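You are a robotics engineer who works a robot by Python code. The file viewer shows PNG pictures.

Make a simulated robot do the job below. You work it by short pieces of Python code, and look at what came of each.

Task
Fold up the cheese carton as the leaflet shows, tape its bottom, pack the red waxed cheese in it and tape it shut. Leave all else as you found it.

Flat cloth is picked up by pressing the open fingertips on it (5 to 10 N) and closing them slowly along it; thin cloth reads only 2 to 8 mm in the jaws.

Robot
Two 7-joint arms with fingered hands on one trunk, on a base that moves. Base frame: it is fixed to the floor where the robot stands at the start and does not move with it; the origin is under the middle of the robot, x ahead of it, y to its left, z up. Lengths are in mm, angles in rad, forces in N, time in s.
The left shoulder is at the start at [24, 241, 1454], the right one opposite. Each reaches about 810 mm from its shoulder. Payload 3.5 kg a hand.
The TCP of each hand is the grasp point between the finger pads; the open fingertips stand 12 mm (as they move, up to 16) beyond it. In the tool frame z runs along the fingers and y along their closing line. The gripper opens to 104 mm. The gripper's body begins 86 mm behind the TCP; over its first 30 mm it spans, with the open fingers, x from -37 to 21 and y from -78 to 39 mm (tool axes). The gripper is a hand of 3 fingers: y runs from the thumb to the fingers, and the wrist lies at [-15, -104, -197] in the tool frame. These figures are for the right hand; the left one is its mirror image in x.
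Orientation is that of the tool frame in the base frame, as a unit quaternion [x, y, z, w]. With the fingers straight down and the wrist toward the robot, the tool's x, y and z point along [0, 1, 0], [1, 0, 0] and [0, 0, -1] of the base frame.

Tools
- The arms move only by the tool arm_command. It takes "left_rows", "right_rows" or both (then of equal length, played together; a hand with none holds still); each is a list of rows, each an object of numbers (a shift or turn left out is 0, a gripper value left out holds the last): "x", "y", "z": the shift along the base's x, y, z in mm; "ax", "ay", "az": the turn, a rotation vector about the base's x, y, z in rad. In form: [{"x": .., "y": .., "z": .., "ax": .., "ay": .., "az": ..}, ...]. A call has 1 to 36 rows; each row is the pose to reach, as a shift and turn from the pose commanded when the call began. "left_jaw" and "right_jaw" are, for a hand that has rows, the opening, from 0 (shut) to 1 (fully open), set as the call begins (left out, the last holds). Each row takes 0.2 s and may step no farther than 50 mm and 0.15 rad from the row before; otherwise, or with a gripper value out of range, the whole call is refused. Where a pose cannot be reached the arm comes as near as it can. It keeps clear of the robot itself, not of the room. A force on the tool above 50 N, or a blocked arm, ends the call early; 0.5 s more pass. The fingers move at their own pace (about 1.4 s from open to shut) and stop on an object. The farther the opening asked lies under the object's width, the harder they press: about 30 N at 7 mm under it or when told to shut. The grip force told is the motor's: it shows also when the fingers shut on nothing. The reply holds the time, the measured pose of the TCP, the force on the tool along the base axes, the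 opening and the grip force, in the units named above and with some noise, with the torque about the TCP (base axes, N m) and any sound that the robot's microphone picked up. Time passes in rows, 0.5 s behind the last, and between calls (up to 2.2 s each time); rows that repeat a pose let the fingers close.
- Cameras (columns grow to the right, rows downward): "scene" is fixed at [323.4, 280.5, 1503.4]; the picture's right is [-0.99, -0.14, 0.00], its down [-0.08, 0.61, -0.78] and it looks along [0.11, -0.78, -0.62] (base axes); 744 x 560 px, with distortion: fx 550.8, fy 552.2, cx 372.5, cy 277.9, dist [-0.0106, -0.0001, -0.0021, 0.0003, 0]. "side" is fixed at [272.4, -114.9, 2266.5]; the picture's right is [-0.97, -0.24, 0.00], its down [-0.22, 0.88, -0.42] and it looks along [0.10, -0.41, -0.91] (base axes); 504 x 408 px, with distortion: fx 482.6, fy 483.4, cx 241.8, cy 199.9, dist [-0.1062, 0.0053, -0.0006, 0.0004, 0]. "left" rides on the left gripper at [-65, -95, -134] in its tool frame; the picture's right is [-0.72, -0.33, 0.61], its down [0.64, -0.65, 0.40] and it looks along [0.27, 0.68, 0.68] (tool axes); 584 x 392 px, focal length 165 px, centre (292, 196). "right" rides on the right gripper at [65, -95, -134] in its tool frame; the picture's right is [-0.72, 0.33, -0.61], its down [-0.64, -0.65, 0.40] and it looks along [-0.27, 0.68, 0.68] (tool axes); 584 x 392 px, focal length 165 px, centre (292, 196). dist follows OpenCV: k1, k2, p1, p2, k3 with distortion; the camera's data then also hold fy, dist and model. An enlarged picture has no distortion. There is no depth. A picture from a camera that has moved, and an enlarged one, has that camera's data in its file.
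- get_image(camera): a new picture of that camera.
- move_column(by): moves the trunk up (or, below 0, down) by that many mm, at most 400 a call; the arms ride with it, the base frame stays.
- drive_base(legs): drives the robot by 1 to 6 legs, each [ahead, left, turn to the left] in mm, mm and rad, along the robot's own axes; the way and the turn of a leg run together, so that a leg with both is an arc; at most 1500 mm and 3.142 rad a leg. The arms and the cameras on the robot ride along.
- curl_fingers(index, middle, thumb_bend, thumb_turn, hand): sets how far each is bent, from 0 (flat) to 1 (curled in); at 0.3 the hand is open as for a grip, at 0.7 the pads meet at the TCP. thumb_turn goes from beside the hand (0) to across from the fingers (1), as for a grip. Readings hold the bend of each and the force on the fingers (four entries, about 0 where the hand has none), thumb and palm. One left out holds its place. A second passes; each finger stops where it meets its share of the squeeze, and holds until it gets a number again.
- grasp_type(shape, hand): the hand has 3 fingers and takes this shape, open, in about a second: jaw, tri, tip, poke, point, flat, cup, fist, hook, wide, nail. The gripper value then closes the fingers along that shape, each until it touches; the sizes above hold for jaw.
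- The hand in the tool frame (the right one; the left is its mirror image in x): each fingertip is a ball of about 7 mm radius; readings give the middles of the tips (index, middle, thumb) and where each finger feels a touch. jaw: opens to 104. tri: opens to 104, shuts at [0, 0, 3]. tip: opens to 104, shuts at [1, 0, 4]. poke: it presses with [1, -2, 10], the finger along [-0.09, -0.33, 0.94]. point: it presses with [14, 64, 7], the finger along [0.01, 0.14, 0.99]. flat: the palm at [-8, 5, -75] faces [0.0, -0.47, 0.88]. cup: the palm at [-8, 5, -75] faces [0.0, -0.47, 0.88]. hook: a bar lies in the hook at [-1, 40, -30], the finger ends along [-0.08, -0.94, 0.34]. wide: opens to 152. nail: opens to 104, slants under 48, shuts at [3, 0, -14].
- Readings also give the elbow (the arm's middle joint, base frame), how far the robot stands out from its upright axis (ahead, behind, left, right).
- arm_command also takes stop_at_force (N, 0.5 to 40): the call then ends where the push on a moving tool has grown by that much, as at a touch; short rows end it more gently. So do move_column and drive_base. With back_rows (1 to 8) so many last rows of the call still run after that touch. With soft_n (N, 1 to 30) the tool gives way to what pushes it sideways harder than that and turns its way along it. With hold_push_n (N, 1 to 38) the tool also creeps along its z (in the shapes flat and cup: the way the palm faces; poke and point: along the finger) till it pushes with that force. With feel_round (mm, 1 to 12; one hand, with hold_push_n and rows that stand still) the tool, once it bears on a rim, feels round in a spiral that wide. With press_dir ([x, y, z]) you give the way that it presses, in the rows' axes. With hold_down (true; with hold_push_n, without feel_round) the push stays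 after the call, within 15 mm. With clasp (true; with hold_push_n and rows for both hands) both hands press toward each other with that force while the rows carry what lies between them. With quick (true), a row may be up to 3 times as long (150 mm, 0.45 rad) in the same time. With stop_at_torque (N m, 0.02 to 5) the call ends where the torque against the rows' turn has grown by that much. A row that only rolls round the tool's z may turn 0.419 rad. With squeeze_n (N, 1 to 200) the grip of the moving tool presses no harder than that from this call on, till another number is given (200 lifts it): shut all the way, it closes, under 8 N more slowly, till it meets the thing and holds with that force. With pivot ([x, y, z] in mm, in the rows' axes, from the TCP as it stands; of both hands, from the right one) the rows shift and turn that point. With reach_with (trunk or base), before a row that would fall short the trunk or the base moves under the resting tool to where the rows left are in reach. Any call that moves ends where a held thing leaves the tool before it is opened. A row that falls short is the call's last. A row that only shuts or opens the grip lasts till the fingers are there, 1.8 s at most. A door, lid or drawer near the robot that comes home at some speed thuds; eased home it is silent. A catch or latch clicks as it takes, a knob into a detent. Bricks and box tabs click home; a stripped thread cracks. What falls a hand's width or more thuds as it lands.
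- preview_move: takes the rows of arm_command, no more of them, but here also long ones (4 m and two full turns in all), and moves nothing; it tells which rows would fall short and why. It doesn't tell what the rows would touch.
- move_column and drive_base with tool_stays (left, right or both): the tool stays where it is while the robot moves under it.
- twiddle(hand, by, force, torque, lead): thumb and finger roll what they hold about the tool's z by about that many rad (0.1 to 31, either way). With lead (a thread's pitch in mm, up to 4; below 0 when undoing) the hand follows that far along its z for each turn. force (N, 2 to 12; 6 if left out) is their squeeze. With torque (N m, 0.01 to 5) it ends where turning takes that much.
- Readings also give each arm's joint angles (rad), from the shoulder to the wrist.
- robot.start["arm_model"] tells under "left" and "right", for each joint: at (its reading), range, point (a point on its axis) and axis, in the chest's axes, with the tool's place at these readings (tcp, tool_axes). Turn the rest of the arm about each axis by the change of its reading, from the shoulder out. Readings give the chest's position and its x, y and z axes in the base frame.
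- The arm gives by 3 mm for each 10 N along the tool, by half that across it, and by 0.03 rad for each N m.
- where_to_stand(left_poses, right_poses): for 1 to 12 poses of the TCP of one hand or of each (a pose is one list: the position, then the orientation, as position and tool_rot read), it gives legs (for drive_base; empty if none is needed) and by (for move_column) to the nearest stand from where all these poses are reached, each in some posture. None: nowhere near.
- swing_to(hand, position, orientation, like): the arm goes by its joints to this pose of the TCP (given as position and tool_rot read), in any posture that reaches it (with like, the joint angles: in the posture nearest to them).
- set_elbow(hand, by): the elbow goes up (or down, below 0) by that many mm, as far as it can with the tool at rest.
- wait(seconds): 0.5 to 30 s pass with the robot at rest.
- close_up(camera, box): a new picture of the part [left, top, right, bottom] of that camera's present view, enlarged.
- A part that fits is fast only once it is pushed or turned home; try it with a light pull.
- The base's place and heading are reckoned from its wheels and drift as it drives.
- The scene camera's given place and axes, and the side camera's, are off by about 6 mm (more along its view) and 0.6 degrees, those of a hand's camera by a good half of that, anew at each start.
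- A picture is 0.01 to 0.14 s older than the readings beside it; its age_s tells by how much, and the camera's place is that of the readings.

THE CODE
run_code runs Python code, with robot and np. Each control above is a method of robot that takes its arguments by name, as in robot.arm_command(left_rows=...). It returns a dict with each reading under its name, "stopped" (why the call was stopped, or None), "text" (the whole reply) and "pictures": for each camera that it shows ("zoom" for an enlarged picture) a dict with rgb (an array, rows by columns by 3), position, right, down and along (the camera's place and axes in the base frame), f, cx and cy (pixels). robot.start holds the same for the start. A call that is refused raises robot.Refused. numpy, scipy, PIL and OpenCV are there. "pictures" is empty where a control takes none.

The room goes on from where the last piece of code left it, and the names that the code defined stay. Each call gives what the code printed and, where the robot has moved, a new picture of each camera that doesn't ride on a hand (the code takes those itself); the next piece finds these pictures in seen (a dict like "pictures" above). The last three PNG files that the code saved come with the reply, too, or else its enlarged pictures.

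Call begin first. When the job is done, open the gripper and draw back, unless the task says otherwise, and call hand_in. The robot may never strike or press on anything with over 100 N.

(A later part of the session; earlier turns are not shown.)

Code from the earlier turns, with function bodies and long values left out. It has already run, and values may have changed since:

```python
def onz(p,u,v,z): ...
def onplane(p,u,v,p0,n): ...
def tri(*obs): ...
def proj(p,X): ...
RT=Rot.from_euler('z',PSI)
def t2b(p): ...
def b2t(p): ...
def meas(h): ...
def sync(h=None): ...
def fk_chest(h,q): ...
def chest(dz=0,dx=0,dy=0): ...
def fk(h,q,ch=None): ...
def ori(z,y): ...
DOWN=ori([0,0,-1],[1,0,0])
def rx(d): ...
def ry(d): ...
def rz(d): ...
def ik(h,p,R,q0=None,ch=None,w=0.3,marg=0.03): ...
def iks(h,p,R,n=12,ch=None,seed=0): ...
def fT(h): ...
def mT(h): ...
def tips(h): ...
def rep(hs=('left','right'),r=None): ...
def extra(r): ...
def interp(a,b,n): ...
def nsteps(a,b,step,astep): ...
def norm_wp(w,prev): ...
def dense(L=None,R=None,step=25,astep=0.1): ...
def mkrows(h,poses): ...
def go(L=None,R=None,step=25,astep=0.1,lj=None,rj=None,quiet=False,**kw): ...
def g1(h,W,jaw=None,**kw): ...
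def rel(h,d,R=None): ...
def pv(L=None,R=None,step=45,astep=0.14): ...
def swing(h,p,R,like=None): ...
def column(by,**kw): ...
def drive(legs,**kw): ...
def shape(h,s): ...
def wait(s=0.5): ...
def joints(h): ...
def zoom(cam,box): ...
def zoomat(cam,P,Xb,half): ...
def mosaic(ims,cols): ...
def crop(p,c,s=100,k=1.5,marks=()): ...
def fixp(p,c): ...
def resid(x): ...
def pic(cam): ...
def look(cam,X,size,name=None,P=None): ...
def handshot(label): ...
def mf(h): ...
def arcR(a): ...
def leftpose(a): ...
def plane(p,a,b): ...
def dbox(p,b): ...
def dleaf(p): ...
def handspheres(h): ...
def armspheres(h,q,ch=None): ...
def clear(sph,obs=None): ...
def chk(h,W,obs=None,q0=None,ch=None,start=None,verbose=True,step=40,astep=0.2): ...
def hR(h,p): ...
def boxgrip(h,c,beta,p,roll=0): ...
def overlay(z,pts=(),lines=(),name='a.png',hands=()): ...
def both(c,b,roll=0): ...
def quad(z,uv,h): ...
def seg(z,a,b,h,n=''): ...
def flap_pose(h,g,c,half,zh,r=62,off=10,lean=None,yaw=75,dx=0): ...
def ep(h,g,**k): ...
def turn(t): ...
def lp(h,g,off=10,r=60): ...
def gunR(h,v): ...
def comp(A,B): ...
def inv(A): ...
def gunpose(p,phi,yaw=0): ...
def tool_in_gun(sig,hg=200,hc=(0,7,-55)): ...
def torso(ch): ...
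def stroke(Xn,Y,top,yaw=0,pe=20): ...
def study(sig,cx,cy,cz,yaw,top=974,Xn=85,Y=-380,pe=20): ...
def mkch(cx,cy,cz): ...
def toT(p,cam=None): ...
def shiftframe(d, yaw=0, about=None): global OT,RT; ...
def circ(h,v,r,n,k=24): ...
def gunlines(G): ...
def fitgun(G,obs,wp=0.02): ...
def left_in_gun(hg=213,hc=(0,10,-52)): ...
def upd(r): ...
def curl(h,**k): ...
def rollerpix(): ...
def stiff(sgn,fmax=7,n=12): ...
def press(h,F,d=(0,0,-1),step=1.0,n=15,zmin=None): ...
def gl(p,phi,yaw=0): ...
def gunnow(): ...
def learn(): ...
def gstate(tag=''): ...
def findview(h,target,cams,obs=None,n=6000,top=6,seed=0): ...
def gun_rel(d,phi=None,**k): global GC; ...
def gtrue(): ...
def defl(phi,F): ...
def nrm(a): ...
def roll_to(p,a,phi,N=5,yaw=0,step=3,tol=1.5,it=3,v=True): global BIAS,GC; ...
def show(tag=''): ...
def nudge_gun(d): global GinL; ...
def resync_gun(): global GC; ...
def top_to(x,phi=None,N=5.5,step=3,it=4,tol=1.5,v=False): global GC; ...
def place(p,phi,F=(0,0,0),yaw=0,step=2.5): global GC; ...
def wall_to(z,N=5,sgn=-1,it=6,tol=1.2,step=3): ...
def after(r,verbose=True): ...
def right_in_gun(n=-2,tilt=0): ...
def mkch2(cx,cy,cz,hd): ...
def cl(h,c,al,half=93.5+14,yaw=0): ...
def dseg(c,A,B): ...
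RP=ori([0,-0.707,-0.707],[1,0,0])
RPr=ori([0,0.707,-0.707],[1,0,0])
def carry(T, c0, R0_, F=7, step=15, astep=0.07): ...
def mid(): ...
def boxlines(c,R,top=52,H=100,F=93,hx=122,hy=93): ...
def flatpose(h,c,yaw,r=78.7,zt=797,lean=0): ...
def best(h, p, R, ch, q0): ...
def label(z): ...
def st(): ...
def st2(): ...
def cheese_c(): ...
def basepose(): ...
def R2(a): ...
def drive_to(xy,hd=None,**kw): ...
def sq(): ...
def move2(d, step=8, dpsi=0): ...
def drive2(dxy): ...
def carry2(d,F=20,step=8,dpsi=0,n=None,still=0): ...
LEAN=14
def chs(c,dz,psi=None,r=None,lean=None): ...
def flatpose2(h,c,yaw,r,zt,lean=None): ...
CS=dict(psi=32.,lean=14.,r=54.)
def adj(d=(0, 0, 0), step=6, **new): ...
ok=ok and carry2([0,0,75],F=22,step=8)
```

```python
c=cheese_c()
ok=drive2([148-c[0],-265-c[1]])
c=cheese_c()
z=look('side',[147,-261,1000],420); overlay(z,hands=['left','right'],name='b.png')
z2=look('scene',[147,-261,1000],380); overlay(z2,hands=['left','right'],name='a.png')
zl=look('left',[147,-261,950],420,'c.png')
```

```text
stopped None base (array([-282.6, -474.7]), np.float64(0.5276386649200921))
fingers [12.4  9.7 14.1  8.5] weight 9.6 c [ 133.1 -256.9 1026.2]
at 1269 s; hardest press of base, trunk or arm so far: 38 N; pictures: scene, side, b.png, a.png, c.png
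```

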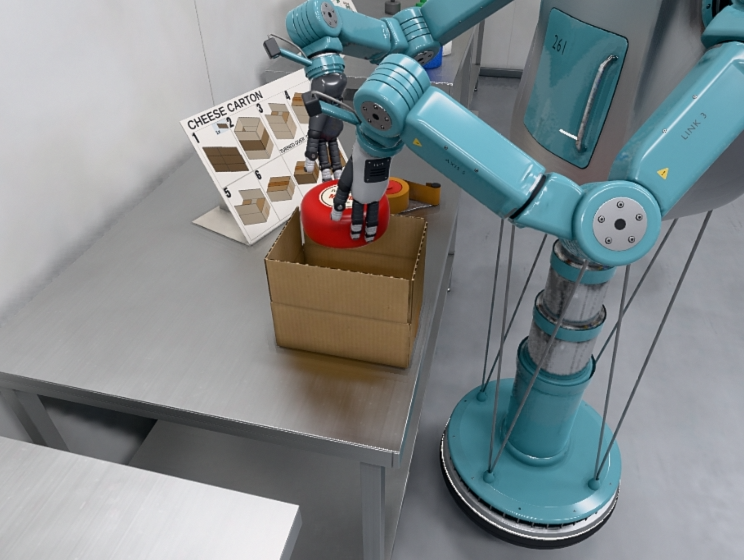

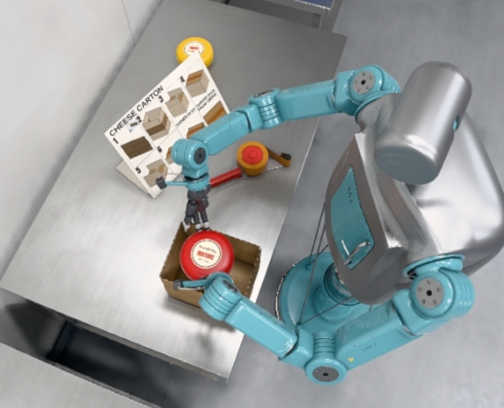

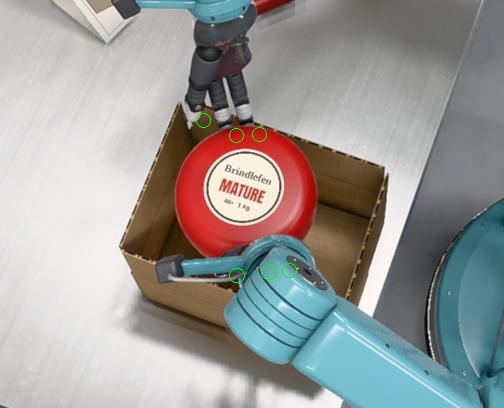

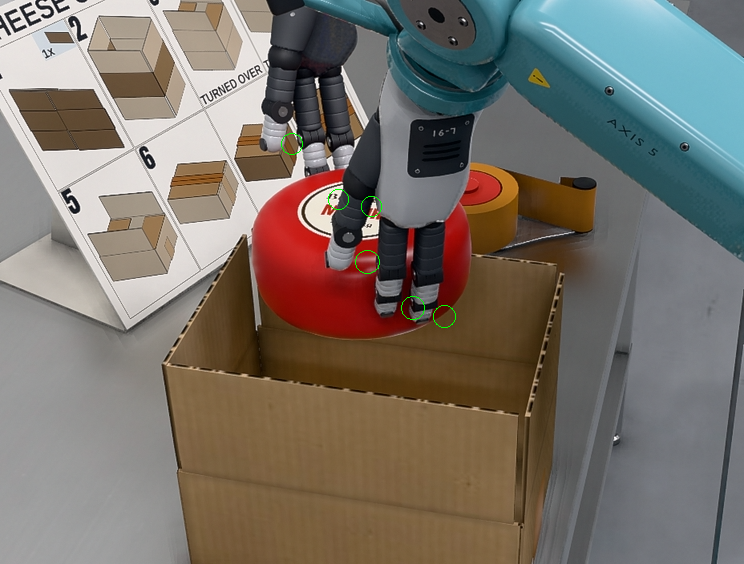

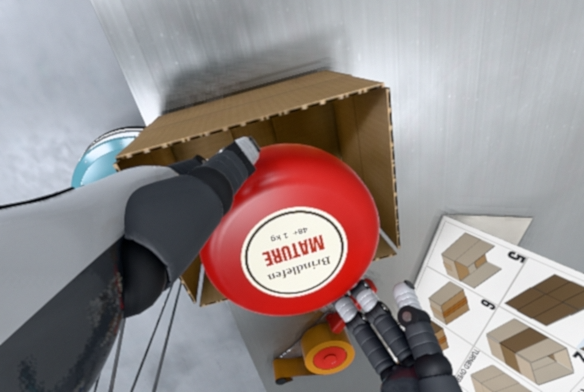

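```python
c=cheese_c()
top=onz(z,243,188,c[2]+36); print('label',top,'reckoned',c)
Xr,res=tri((z2,271,139),(z,193,117)); print(Xr-tips('right')[2],res)
print(onz(z2,271,139,tips('right')[2][2])-tips('right')[2],onz(z2,340,259,tips('left')[2][2])-tips('left')[2],onz(z,193,117,tips('right')[2][2])-tips('right')[2])
shiftframe((top-c)[:2]); c=cheese_c(); print(c)
L_,R_=tips('left')[:2].mean(0),tips('right')[:2].mean(0); print('psi',np.degrees(np.arctan2(*(L_-R_)[1::-1]))-90)
tg=np.array([148,-266.])
ok=adj(d=np.r_[tg-c[:2],0],psi=44,lean=2)
joints('left'); joints('right'); c=cheese_c()
z=look('side',[147,-261,1000],420); 
circ=lambda c,zz,r: [np.array([c[0]+r*np.cos(a),c[1]+r*np.sin(a),zz]) for a in np.linspace(0,2*np.pi,40)]
overlay(z,hands=['left','right'],lines=[circ(c,976,72.5)],pts=[c+[0,0,36]],name='b.png')
z2=look('scene',[147,-261,1000],380); overlay(z2,hands=['left','right'],lines=[circ(c,976,72.5)],pts=[c+[0,0,36]],name='a.png')
zl=look('left',[147,-261,950],420,'c.png')
```

```text
label [ 151.3 -253.2 1062.2] reckoned [ 133.1 -256.9 1026.2]
[12.3  1.9  3. ] [1.6, 1.6]
[16.1 -3.7  0. ] [16.7  0.4  0. ] [11.6  0.6  0. ]
[ 151.3 -253.2 1026.2]
psi 33.59162630591291
{'psi': 44, 'lean': 2, 'r': 54.0} F [-18.7  17.6  -4.9] [ 17.6 -17.8  -5. ] fingers [14.8 10.4 16.1  9.4] weight 9.9 c [ 148.1 -265.5 1027.4]
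left [0.77, 0.16, -0.74, 1.74, 0.82, -1.76, 2.86] margin [1.92, 0.56, 1.83, 0.77, 2.04, 0.25, 0.14] elbow [-185.  -108.  1161.5]
right [0.96, 0.38, -0.84, 1.52, 1.26, -1.69, 2.25] margin [2.0, 0.78, 1.72, 0.99, 1.6, 0.32, 0.76] elbow [ 138.6 -618.9 1214. ]
at 1272 s; hardest press of base, trunk or arm so far: 38 N; pictures: scene, side, b.png, a.png, c.png
```

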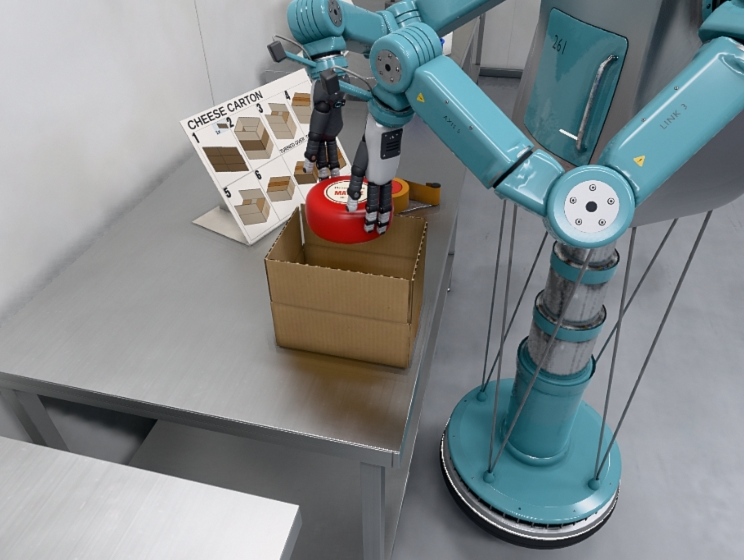

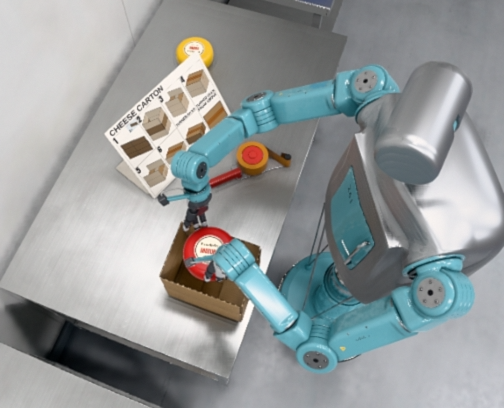

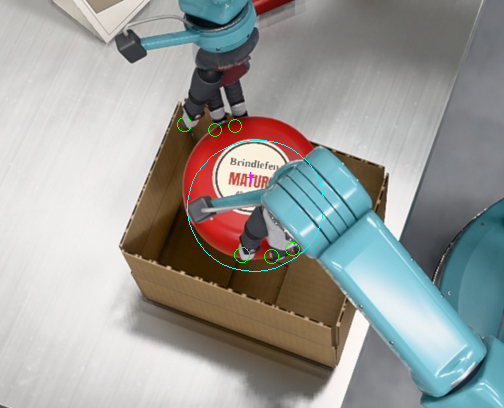

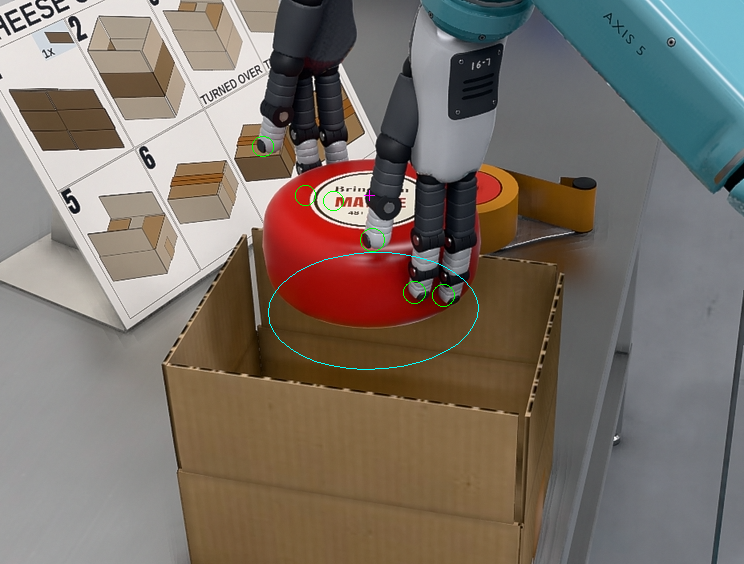

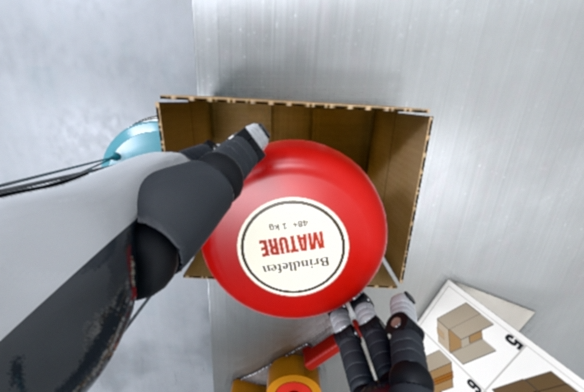

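```python
ok=adj(d=[0,3,-20],step=5)
ok=ok and adj(d=[0,0,-62],psi=50,step=6)
print(tips('left'),tips('right')); c=cheese_c()
z=look('side',[147,-261,960],380,'b.png'); z2=look('scene',[147,-261,950],340,'a.png'); zl=look('left',[147,-261,930],380,'c.png')
```

```text
{'psi': 44, 'lean': 2, 'r': 54.0} F [-18.8  17.5  -4.4] [ 18.5 -17.8  -5.1] fingers [14.6 10.9 16.9  8.7] weight 9.5 c [ 148.6 -263.2 1008.7]
{'psi': 50, 'lean': 2, 'r': 54.0} F [-19.6  15.2  -5.2] [ 19.2 -16.1  -4.4] fingers [14.7 10.1 16.2  8.9] weight 9.6 c [ 146.5 -264.6  945.7]
[[  96.6 -208.5  951.7]
 [  82.4 -226.2  939.4]
 [ 113.8 -185.8  997.2]] [[ 211.  -304.   951.3]
 [ 195.9 -319.7  940.4]
 [ 230.5 -281.6  996. ]]
at 1276 s; hardest press of base, trunk or arm so far: 38 N; pictures: scene, side, b.png, a.png, c.png
```

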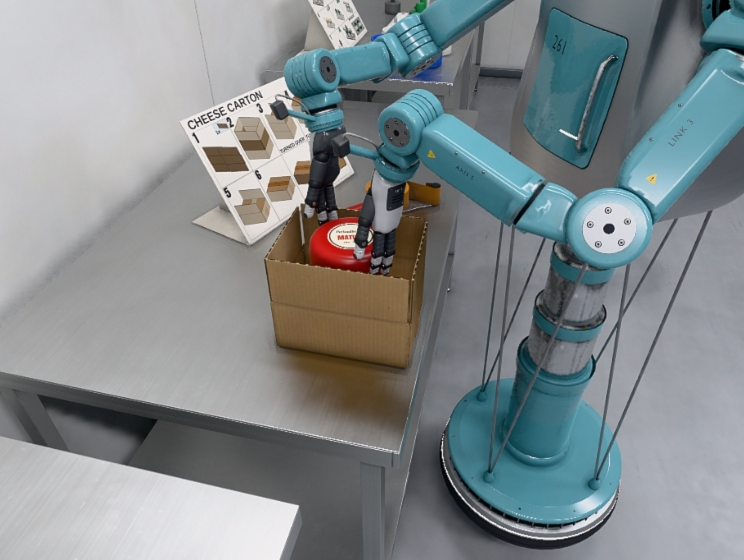

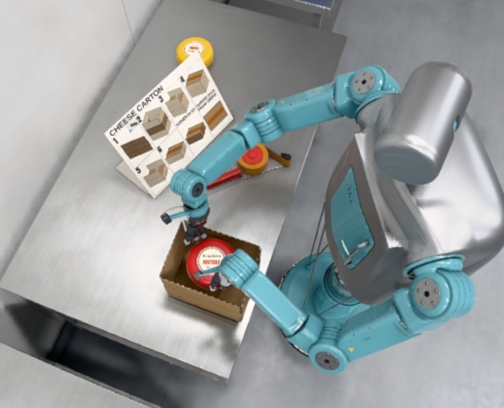

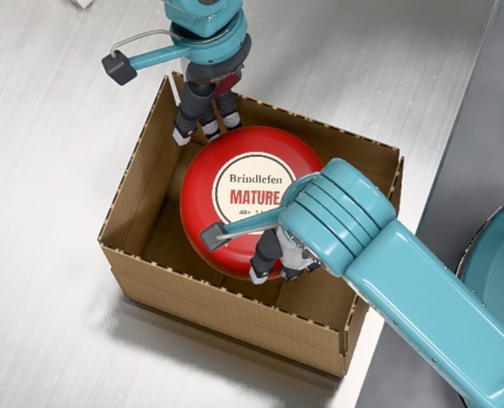

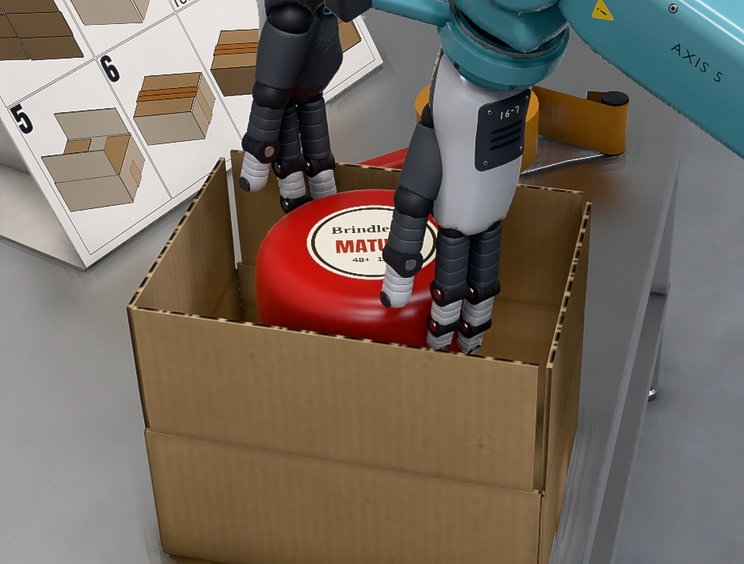

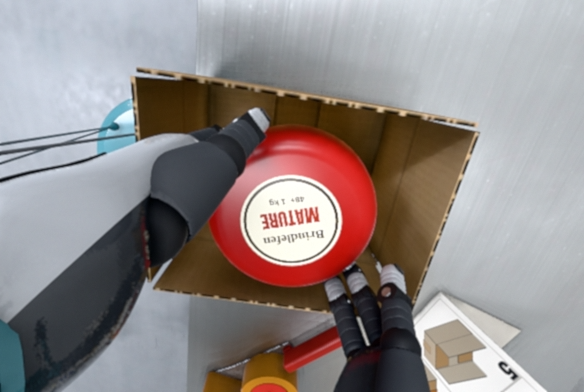

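```python
ok=adj(d=[1,0,-60],step=5)
z2=look('scene',[147,-261,930],340,'a.png')
f=fT('left')+fT('right'); print(f)
if ok and np.hypot(f[0],f[1])<3:
    ok=adj(d=[0,0,-52],step=4); print(fT('left')+fT('right'))
z=look('side',[147,-261,920],380,'b.png'); z2=look('scene',[147,-261,930],340,'c.png'); joints('left'); joints('right')
```

```text
{'psi': 50, 'lean': 2, 'r': 54.0} F [-17.2  14.7  -5.6] [ 17.8 -14.6  -4.9] fingers [14.4  9.  15.3  8.4] weight 10.5 c [ 148.4 -264.5  884.7]
[  0.6   0.1 -10.5]
{'psi': 50, 'lean': 2, 'r': 54.0} F [-17.4  14.3  -5.2] [ 17.7 -14.7  -5.3] fingers [14.4  8.3 14.6  8.3] weight 10.5 c [ 148.1 -263.7  832.2]
[  0.2  -0.4 -10.5]
left [0.52, 0.14, -0.84, 1.36, 0.61, -1.24, 2.72] margin [1.68, 0.54, 1.72, 1.15, 2.25, 0.77, 0.29] elbow [-231.3 -150.1 1113.1]
right [0.8, 0.21, -0.94, 0.96, 1.13, -1.34, 1.72] margin [1.95, 0.61, 1.63, 0.92, 1.73, 0.67, 1.28] elbow [  93.6 -584.5 1166.4]
at 1282 s; hardest press of base, trunk or arm so far: 38 N; pictures: scene, side, a.png, b.png, c.png
```

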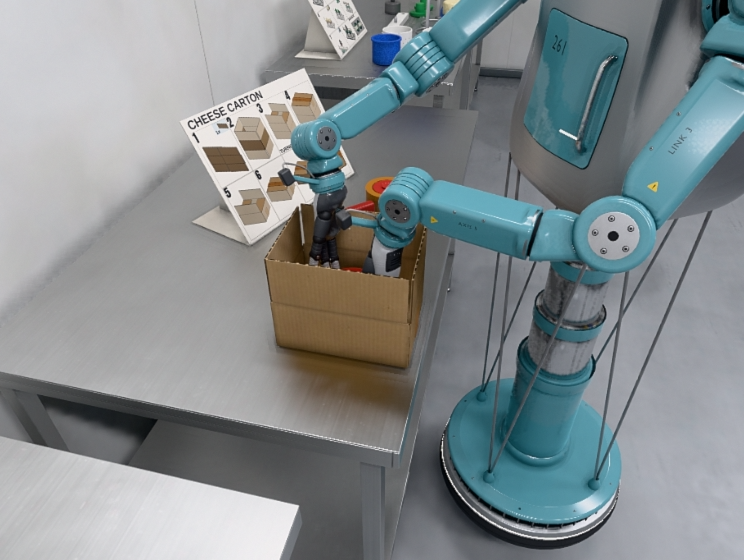

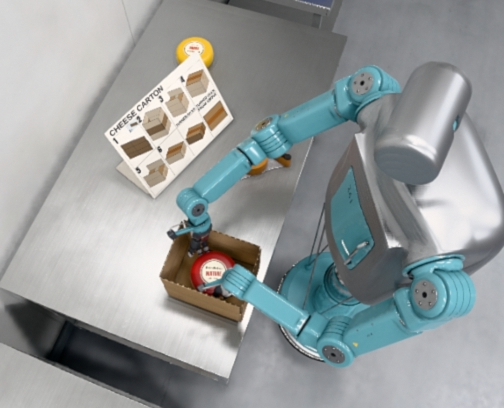

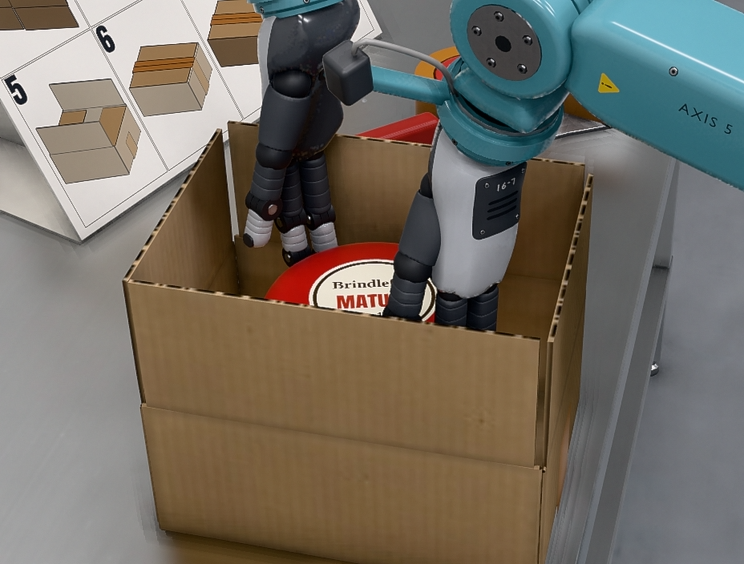

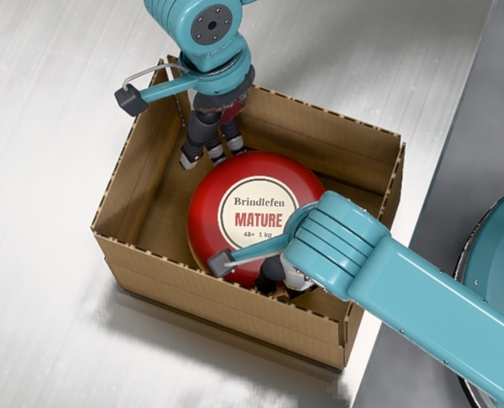

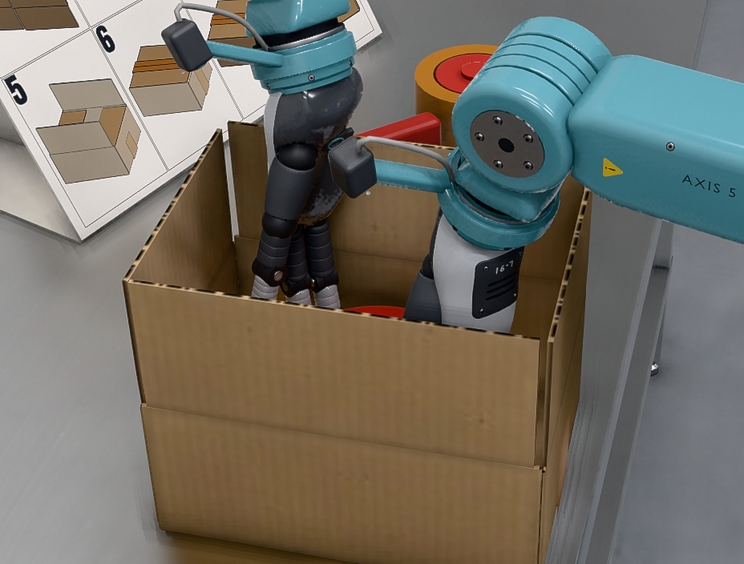

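```python
adj(d=[0,0,-14],step=3)
for i in range(8):
    w=-(fT('left')[2]+fT('right')[2])
    if w<2.5: break
    adj(d=[0,0,-2.5],step=1.3)
w=-(fT('left')[2]+fT('right')[2])
if w<2.5:
    adj(r=66,d=[0,0,-2.5]); adj(r=74,d=[0,0,-1]); adj(r=81)
    print(tips('left'),tips('right'))
z=look('side',[147,-261,900],380,'b.png')
```

```text
{'psi': 50, 'lean': 2, 'r': 54.0} F [-16.5  14.   -3. ] [ 16.1 -13.9  -3.3] fingers [13.   8.8 14.4  8. ] weight 6.3 c [ 148.3 -263.6  819.8]
{'psi': 50, 'lean': 2, 'r': 54.0} F [-16.8  13.3   1.6] [ 17.1 -14.5  -1.3] fingers [13.2  8.4 14.8  7.9] weight -0.3 c [ 148.1 -263.6  818.9]
{'psi': 50, 'lean': 2, 'r': 66} F [-10.8   9.4   3.2] [11.  -8.5  2.1] fingers [ 9.   5.  10.3  5.4] weight -5.3 c [ 148.  -263.8  818. ]
{'psi': 50, 'lean': 2, 'r': 74} F [-4.7  4.2  3.4] [ 5.1 -3.7  2.1] fingers [6.1 0.7 7.7 1.3] weight -5.5 c [ 148.3 -264.   816.8]
{'psi': 50, 'lean': 2, 'r': 81} F [-0.5  0.5  0.1] [0.8 2.1 2.9] fingers [0.  0.1 2.5 0.1] weight -3.0 c [ 147.8 -262.5  815.6]
[[  93.7 -206.1  822.4]
 [  78.3 -222.8  809.3]
 [ 105.3 -178.9  866.5]] [[ 213.9 -300.4  821.3]
 [ 205.1 -320.6  809.2]
 [ 239.5 -284.2  864.6]]
at 1287 s; hardest press of base, trunk or arm so far: 38 N; pictures: scene, side, b.png
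```

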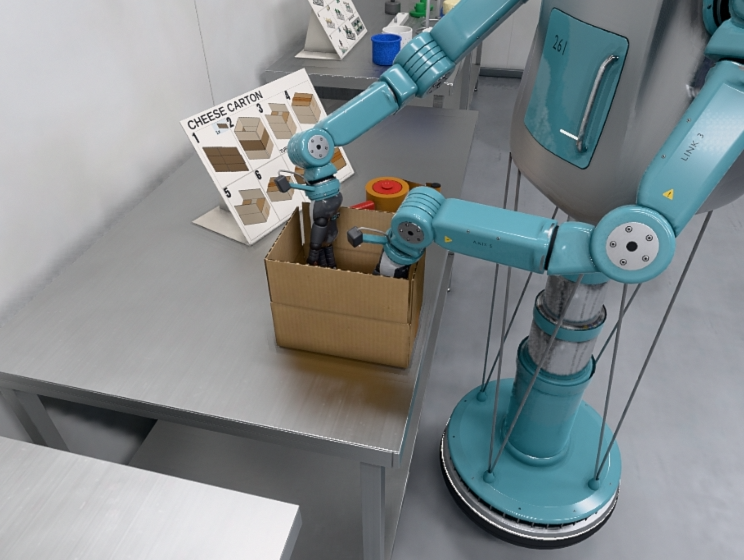

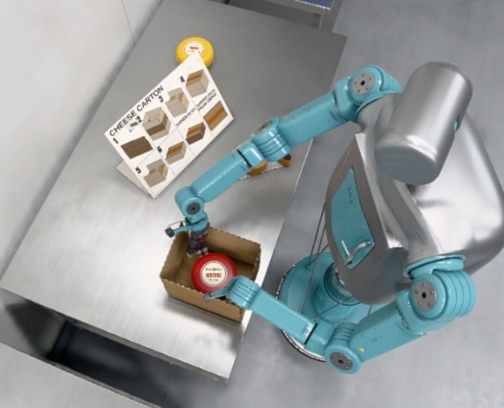

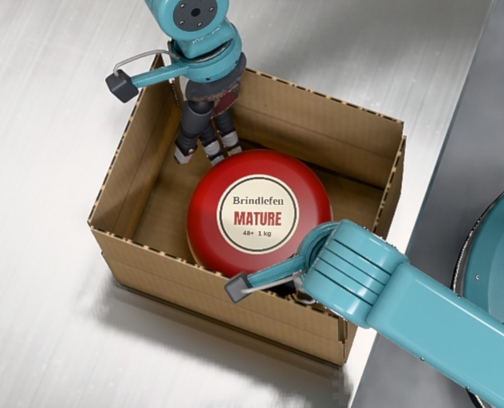

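```python
adj(r=83.5,d=[0,0,4],step=2)
adj(d=[0,0,40],step=5,lean=0)
adj(d=[0,0,150],step=12,psi=44,r=78)
sync()
z=look('side',[147,-261,900],380,'b.png'); z2=look('scene',[147,-261,900],340,'a.png'); zl=look('left',[147,-261,850],380,'c.png')
```

```text
{'psi': 50, 'lean': 2, 'r': 83.5} F [0.1 0.6 0. ] [-1.2  3.   0. ] fingers [0. 0. 0. 0.] weight -0.0 c [ 146.6 -262.9  817.9]
{'psi': 50, 'lean': 0, 'r': 83.5} F [ 0.1 -0.2 -0.5] [ 1.4  0.  -0.4] fingers [0.  0.  0.1 0. ] weight 0.9 c [ 147.7 -263.6  858. ]
{'psi': 44, 'lean': 0, 'r': 78} F [-0.3 -0.1 -1.1] [ 0.5 -0.1  0. ] fingers [0.  0.1 0.  0. ] weight 1.1 c [ 147.2 -264.2 1007.9]
at 1293 s; hardest press of base, trunk or arm so far: 38 N; pictures: scene, side, b.png, a.png, c.png
```

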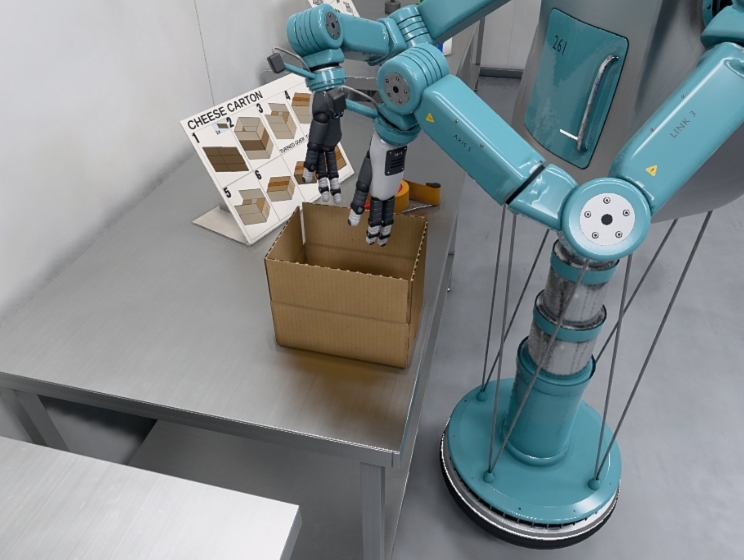

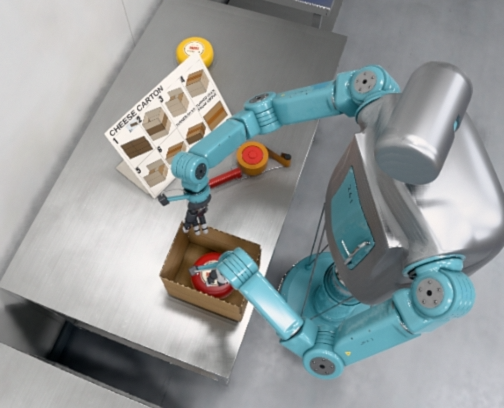

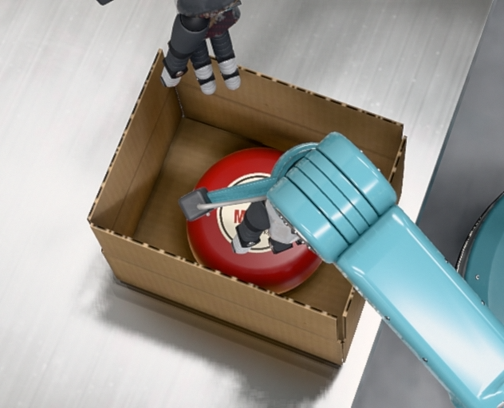

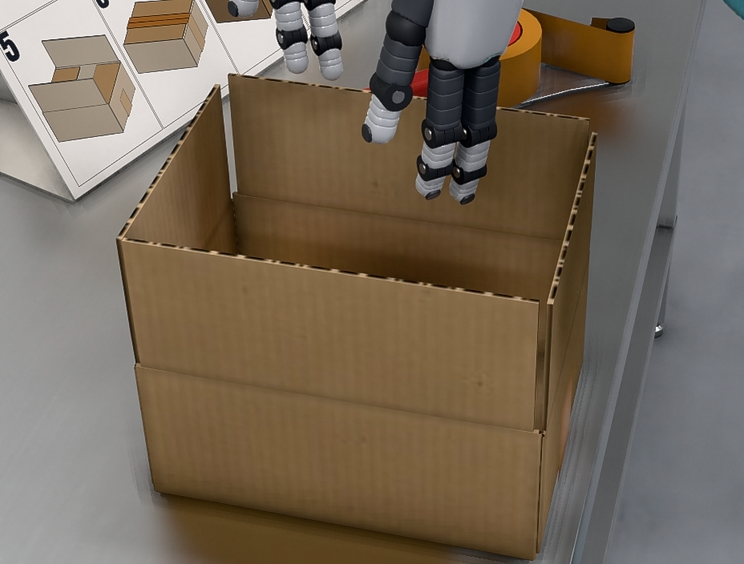

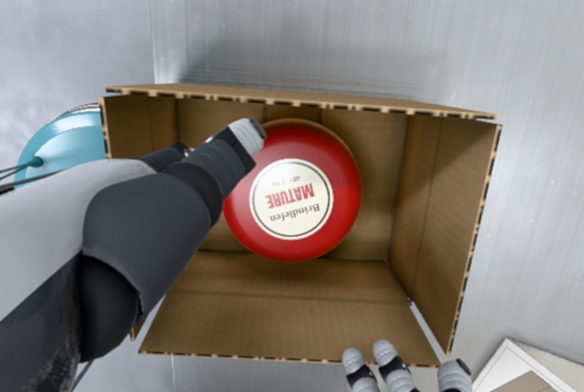

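```python
b,th=basepose(); print(b,th)
def rf(p,R): return (np.r_[b+R2(th)@np.array(p[:2],float),p[2]],rz(np.degrees(th))*R)
W={'left':[flatpose2('left',[148,-264],32,130,1030,14),rf([440,170,1120],RP)],'right':[flatpose2('right',[148,-264],32,130,1030,14),rf([440,-170,1120],RPr)]}
BOXO={'box':([20,-355,779],[275,-165,980])}
for h in W: chk(h,W[h],obs=BOXO)
t=pv(L=W['left'],R=W['right'])
go(L=W['left'],R=W['right'],step=20,astep=0.08)
shape('left','jaw'); shape('right','jaw')
r=drive([[0,0,float(-th)]])
drive_to([-300,-261])
column(-90)
z=look('side',[147,-261,1030],620); overlay(z,hands=['left','right'],name='b.png')
z2=look('scene',[147,-261,1000],520); overlay(z2,hands=['left','right'],name='a.png'); print(tips('left'),tips('right'))
```

```text
[-264.5 -470.9] 0.5276386649200921
l [  99.8 -193.1 1127.7] err 0.0 marg 0.34 j6 [(104, 'knuck', 'box'), (145, 'palm', 'box')] elb [-247.  -59. 1160.]
l [  30.1 -102.5 1120. ] err 0.0 marg 0.40 j4 [(133, 'knuck', 'box'), (169, 'palm', 'box')] elb [-409.   -8. 1191.]
r [ 189.9 -338.9 1127.7] err 0.0 marg 0.40 j6 [(103, 'knuck', 'box'), (144, 'palm', 'box')] elb [ 128. -704. 1196.]
r [ 201.3 -396.3 1120. ] err 0.0 marg 0.40 j4 [(132, 'knuck', 'box'), (173, 'palm', 'box')] elb [  78. -834. 1214.]
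PV 16 every row is in reach
left fingertips at the last pose, as now bent (base frame): [[419.0, -243.0, 1147.0], [423.0, -229.0, 1127.0], [386.0, -266.0, 1184.0]]
right fingertips at the last pose, as now bent (base frame): [[577.0, -567.0, 1145.0], [592.0, -573.0, 1126.0], [540.0, -581.0, 1182.0]]
L p [  29.6 -101.8 1122.8] err [-0.5  0.7  2.8] rot [0.1 0.3 0. ] F [ 1.3  1.  -0.2] M [-0.03, 0.02, -0.02] w 95.8 g 0.0 ff [0.0, 0.1, 0.1, 0.0, 0.0, 0.0]
R p [ 202.  -397.3 1119.4] err [ 0.7 -1.  -0.6] rot [ 0.  -0.2  0. ] F [ 0.5  0.5 -0.4] M [0.01, -0.01, -0.01] w 0.1 g 0.0 ff [0.1, 0.0, 0.1, 0.0, 0.0, 0.0]
chest [-252.2 -470.1 1372.3] [16.6, -638.7, -0.07]
chest [-287.4 -261.2 1372.2] [-2.7, -430.3, -0.066]
base (array([-298.9, -263.4]), np.float64(0.009638664920092091))
chest [-275.5 -260.1 1281.8]
[[ 195.2  -94.3 1033.5]
 [ 197.1  -82.  1020.5]
 [  77.3  -90.  1029.9]] [[ 199.6 -420.4 1031.7]
 [ 200.7 -431.5 1018.3]
 [  80.6 -426.4 1027.8]]
at 1306 s; hardest press of base, trunk or arm so far: 38 N; pictures: scene, side, b.png, a.png
```

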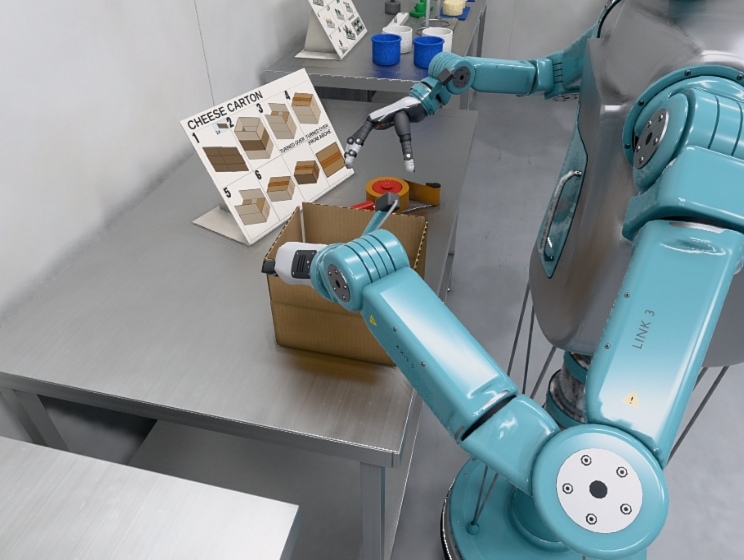

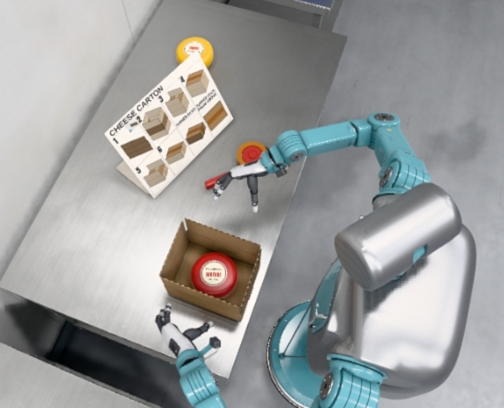

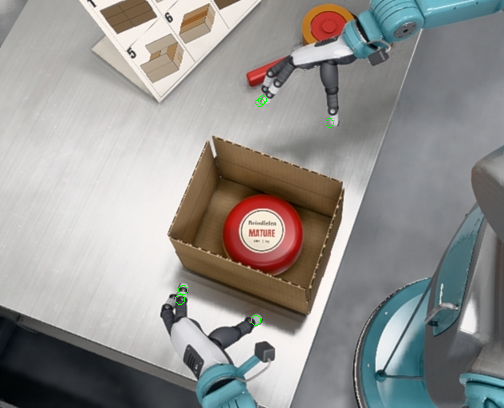

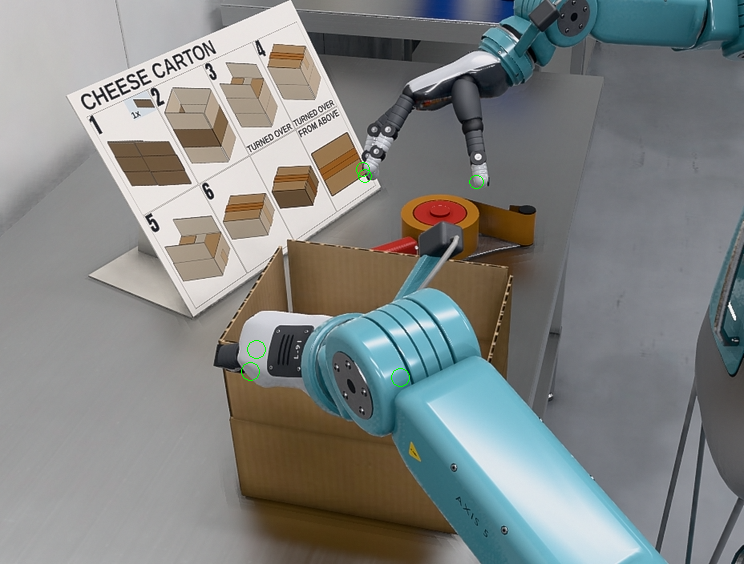

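```python
go(L=[([150,20,1130],RP)],step=25,quiet=True)
zd=look('side',[147,-261,900],300,'b.png'); zs=look('scene',[147,-261,880],330,'a.png'); zr=look('right',[147,-261,880],330,'c.png')
```

```text
at 1311 s; hardest press of base, trunk or arm so far: 38 N; pictures: scene, side, b.png, a.png, c.png
```

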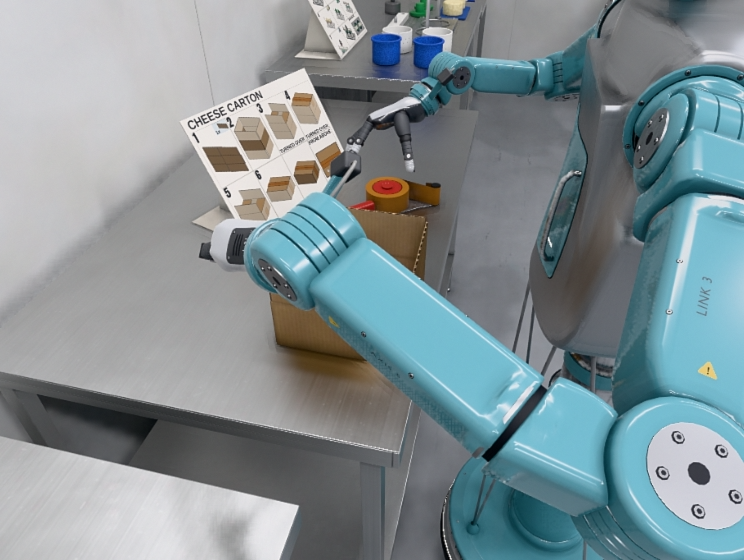

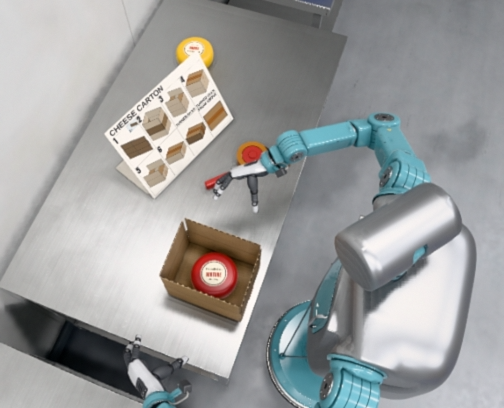

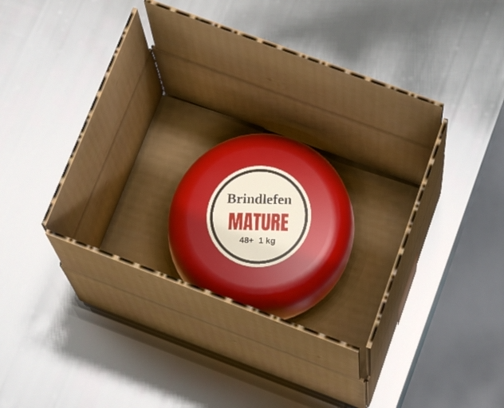

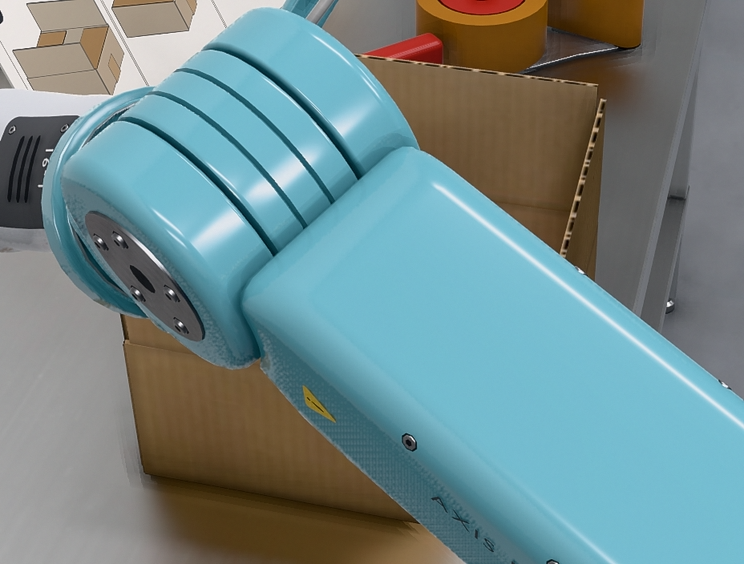

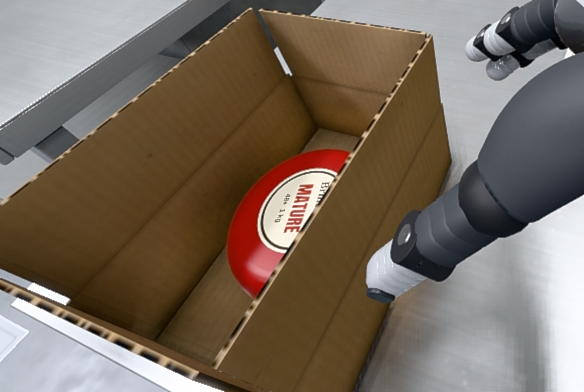

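```python
print(tri((zs,123,340),(zd,59,263)),tri((zs,143,473),(zd,75,300)),tri((zs,600,85),(zd,443,106)))
print([onz(zd,*uv,974).round(1) for uv in [(137,9),(43,226),(446,118),(369,348),(46,231),(358,349),(146,0),(443,106)]])
print(onz(zd,151,47,881),onz(zd,59,263,881),onz(zd,362,377,881), 'cheese',onz(zd,259,219,851))
BC=np.array([146.5,-261.]); ZH=880.
def efp(h,g,r=68,off=10,dy=0):
    # end flaps with the long axis along X: left hand far flap, right hand near flap
    s=1 if h=='left' else -1; gr=np.radians(g)
    R=ry(s*np.interp(g,[0,45,110],[-4,-2,0])*-1)*rx(-s*8)*rz(-s*78)*DOWN
    inw=r*np.sin(gr)-off*np.cos(gr); up=r*np.cos(gr)+off*np.sin(gr)
    ball=np.array([BC[0]+s*(120.5-inw),BC[1]+dy+s*5,ZH+up])
    lead=np.array([-6,7,4.]) if h=='left' else np.array([-11,7,4.])
    k=np.interp(g,[0,60,90],[1,1,0.3])
    return (ball-R.apply(lead*[k,k,1]),R)
LONG={'lflap':([25,-173,880],[270,-168,976]),'rflap':([25,-360,880],[270,-349,976])}
WE={}
for h in ['left','right']:
    s=1 if h=='left' else -1
    p,R=efp(h,0,off=28); WE[h]=[(p+[0,s*30,110],R),(p,R)]+[efp(h,g) for g in [0,30,60,90,108]]
    q,_,_,_=chk(h,WE[h],obs=LONG); print(q.round(2).tolist())
pv(L=WE['left'],R=WE['right'])
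```

```text
(array([ 268.2, -172.9,  884.3]), [0.1, 0.1]) (array([ 268.4, -169.6,  782.8]), [1.5, 1.5]) (array([  31.8, -354.1,  975.7]), [0.3, 0.3])
[array([ 268.7, -349.9,  974. ]), array([ 267. , -176.1,  974. ]), array([  27.2, -346.9,  974. ]), array([  23.2, -173.1,  974. ]), array([ 263.5, -173.5,  974. ]), array([  30. , -169.9,  974. ]), array([ 265.2, -358.8,  974. ]), array([  32.2, -354.7,  974. ])]
[ 270.9 -355.7  881. ] [ 269.1 -173.5  881. ] [  28.2 -170.6  881. ] cheese [ 146.  -262.8  851. ]
l [ 299.6 -217.4 1060.5] err 0.0 marg 0.49 j2 [(157, 'knuck', 'lflap'), (164, 'palm', 'lflap')] elb [  38.   -9. 1213.]
l [ 299.6 -247.4  950.5] err 5.1 marg 0.16 j4 [(63, 'w3', 'lflap'), (70, 'palm', 'lflap')] elb [  31.  -69. 1203.]
l [ 281.6 -247.4  950.5] err 5.7 marg 0.03 j4 [(59, 'w3', 'lflap'), (66, 'palm', 'lflap')] elb [  31.  -83. 1216.]
l [ 246.2 -247.4  946.5] err 30.5 marg 0.03 j4 [(48, 'w3', 'lflap'), (57, 'palm', 'lflap')] elb [  30.  -84. 1211.]
l [ 217.6 -247.4  925.4] err 46.6 marg 0.03 j4 [(21, 'w3', 'lflap'), (33, 'w2', 'lflap')] elb [  26.  -85. 1197.]
l [ 200.4 -253.   893.6] err 51.0 marg 0.03 j4 [(-5, 'w3', 'lflap'), (-3, 'w2', 'lflap')] elb [  20.  -87. 1179.]
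l [ 200.6 -253.   872.1] err 46.1 marg 0.03 j4 [(-24, 'w2', 'lflap'), (-11, 'w3', 'lflap')] elb [  16.  -86. 1168.]
[1.18, -0.17, -0.67, 0.06, 1.43, -1.18, -1.53]
r [ -14.4 -301.1 1060.5] err 7.5 marg 0.03 j4 [(125, 'knuck', 'rflap'), (141, 'palm', 'rflap')] elb [ -89. -642. 1068.]
r [ -14.4 -271.1  950.5] err 0.0 marg 0.18 j4 [(68, 'w3', 'rflap'), (73, 'palm', 'rflap')] elb [-149. -638. 1031.]
r [   3.6 -271.1  950.5] err 0.0 marg 0.24 j4 [(61, 'w3', 'rflap'), (67, 'palm', 'rflap')] elb [-139. -635. 1034.]
r [  39.  -271.1  946.6] err 0.0 marg 0.38 j4 [(53, 'w3', 'rflap'), (61, 'palm', 'rflap')] elb [-119. -627. 1039.]
r [  67.6 -271.1  925.7] err 0.0 marg 0.53 j4 [(33, 'w3', 'rflap'), (46, 'palm', 'rflap')] elb [-110. -618. 1040.]
r [  90.3 -267.9  893.7] err 0.0 marg 0.71 j4 [(4, 'w3', 'rflap'), (14, 'w2', 'rflap')] elb [-105. -605. 1037.]
r [  90.1 -267.9  872.3] err 0.0 marg 0.77 j4 [(-12, 'w3', 'rflap'), (-7, 'w2', 'rflap')] elb [-110. -602. 1033.]
[0.53, 0.42, -0.85, 1.74, 1.03, -1.05, -0.56]
PV 19 left hand would fall short: row 14 (row 14: the arm is stretched; short by 18.0 mm and 0.0 rad; another posture of the arm reaches the last pose; with reach_with the robot looks for a place from which the rows are in reach)
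right hand would fall short: row 11 (row 11: joint 4 at its end (1 is at the shoulder); short by 7.0 mm and 0.035 rad; another posture of the arm reaches the last pose; with reach_with the robot looks for a place from which the rows are in reach)
left fingertips at the last pose, as now bent (base frame): [[499.0, -515.0, 877.0], [516.0, -515.0, 876.0], [489.0, -399.0, 862.0]]
right fingertips at the last pose, as now bent (base frame): [[397.0, -407.0, 878.0], [413.0, -410.0, 876.0], [369.0, -521.0, 863.0]]
at 1313 s; hardest press of base, trunk or arm so far: 38 N; pictures: scene, side
```

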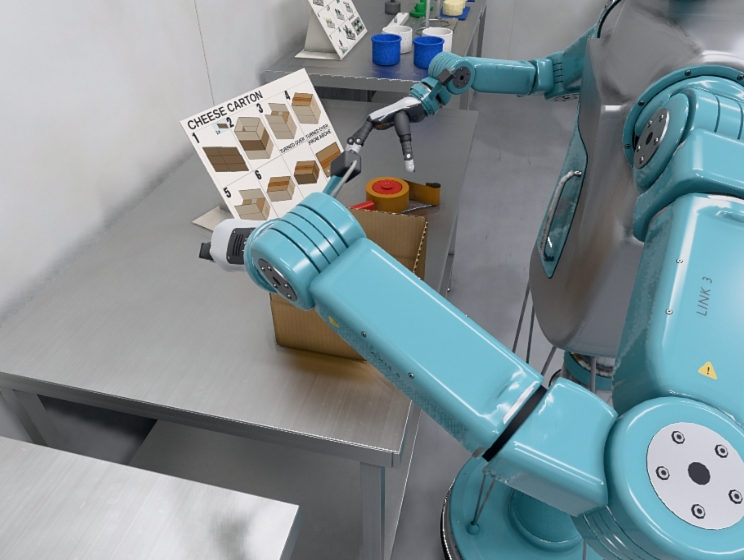

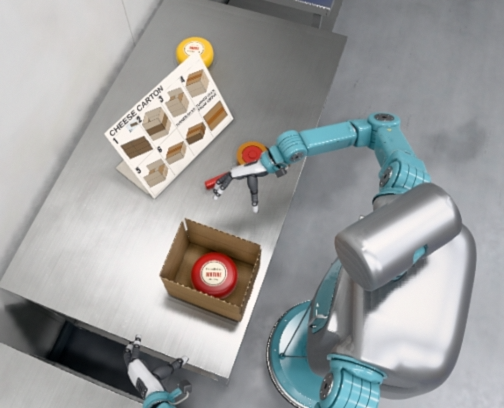

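```python
BC=np.array([147.5,-262.]); ZH=882.
def efp(h,g,r=70,off=10,dy=0):
    s=1 if h=='left' else -1; gr=np.radians(g)
    yaw=66 if h=='left' else 80
    R=rx(-s*np.interp(g,[0,60,100],[6,3,-3]))*rz(-s*yaw)*DOWN
    inw=r*np.sin(gr)-off*np.cos(gr); up=r*np.cos(gr)+off*np.sin(gr)
    ball=np.array([BC[0]+s*(120.5-inw),BC[1]+dy,ZH+up])
    lead=np.array([-6,7,4.]) if h=='left' else np.array([-11,7,4.])
    k=np.interp(g,[0,60,90],[1,1,0.3])
    return (ball-R.apply(lead*[k,k,1]),R)
def mindist(qL,qR,ch=None):
    return min((round(float(np.linalg.norm(a[1]-b[1])-a[2]-b[2])),a[0],b[0]) for a in armspheres('left',qL,ch) for b in armspheres('right',qR,ch))
for cx,cy,cz,hd in [(-240,-261,1240,0),(-245,-230,1240,-0.15),(-260,-200,1250,-0.25)]:
    ch=mkch2(cx,cy,cz,hd); print('--',cx,cy,cz,hd); Q={}
    for h in ['left','right']:
        q=np.array([0.7,0.5,-0.9,1.5,1.0,-1.1,-0.3]); o=[]; p,R=efp(h,0,off=28)
        for w in [(p+[0,0,50],R),(p,R)]+[efp(h,g) for g in [45,90,105]]:
            q,e,m=best(h,*w,ch,q); o.append((round(float(m),2) if e<2 else -round(e),clear(armspheres(h,q,ch),LONG)[0][0]))
        print(h,o,q.round(1).tolist()); Q[h]=q
    print(mindist(Q['left'],Q['right'],ch))
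```

```text
-- -240 -261 1240 0
left [(0.69, 116), (0.7, 67), (0.83, 56), (0.81, 29), (0.79, 18)] [1.0, 0.4, -1.2, 1.6, 1.0, -1.0, -0.1]
right [(-5, 114), (0.06, 72), (0.32, 56), (0.54, 28), (0.58, 17)] [0.9, 0.5, -1.2, 1.9, 1.0, -1.2, -0.1]
(14, 'cam', 'knuck')
-- -245 -230 1240 -0.15
left [(0.74, 116), (0.74, 67), (0.78, 56), (0.77, 29), (0.79, 18)] [0.8, 0.4, -0.9, 1.7, 0.8, -1.2, -0.1]
right [(0.1, 117), (0.15, 72), (0.43, 56), (0.66, 28), (0.69, 17)] [0.9, 0.4, -1.2, 1.8, 1.1, -1.2, -0.3]
(14, 'cam', 'knuck')
-- -260 -200 1250 -0.25
left [(0.76, 116), (0.77, 67), (0.8, 56), (0.79, 29), (0.79, 18)] [0.8, 0.4, -0.9, 1.6, 0.8, -1.2, -0.0]
right [(0.23, 117), (0.28, 72), (0.58, 56), (0.74, 28), (0.72, 17)] [0.9, 0.3, -1.2, 1.7, 1.2, -1.2, -0.5]
(14, 'cam', 'knuck')
at 1313 s; hardest press of base, trunk or arm so far: 38 N; pictures: none, as the robot has not moved
```

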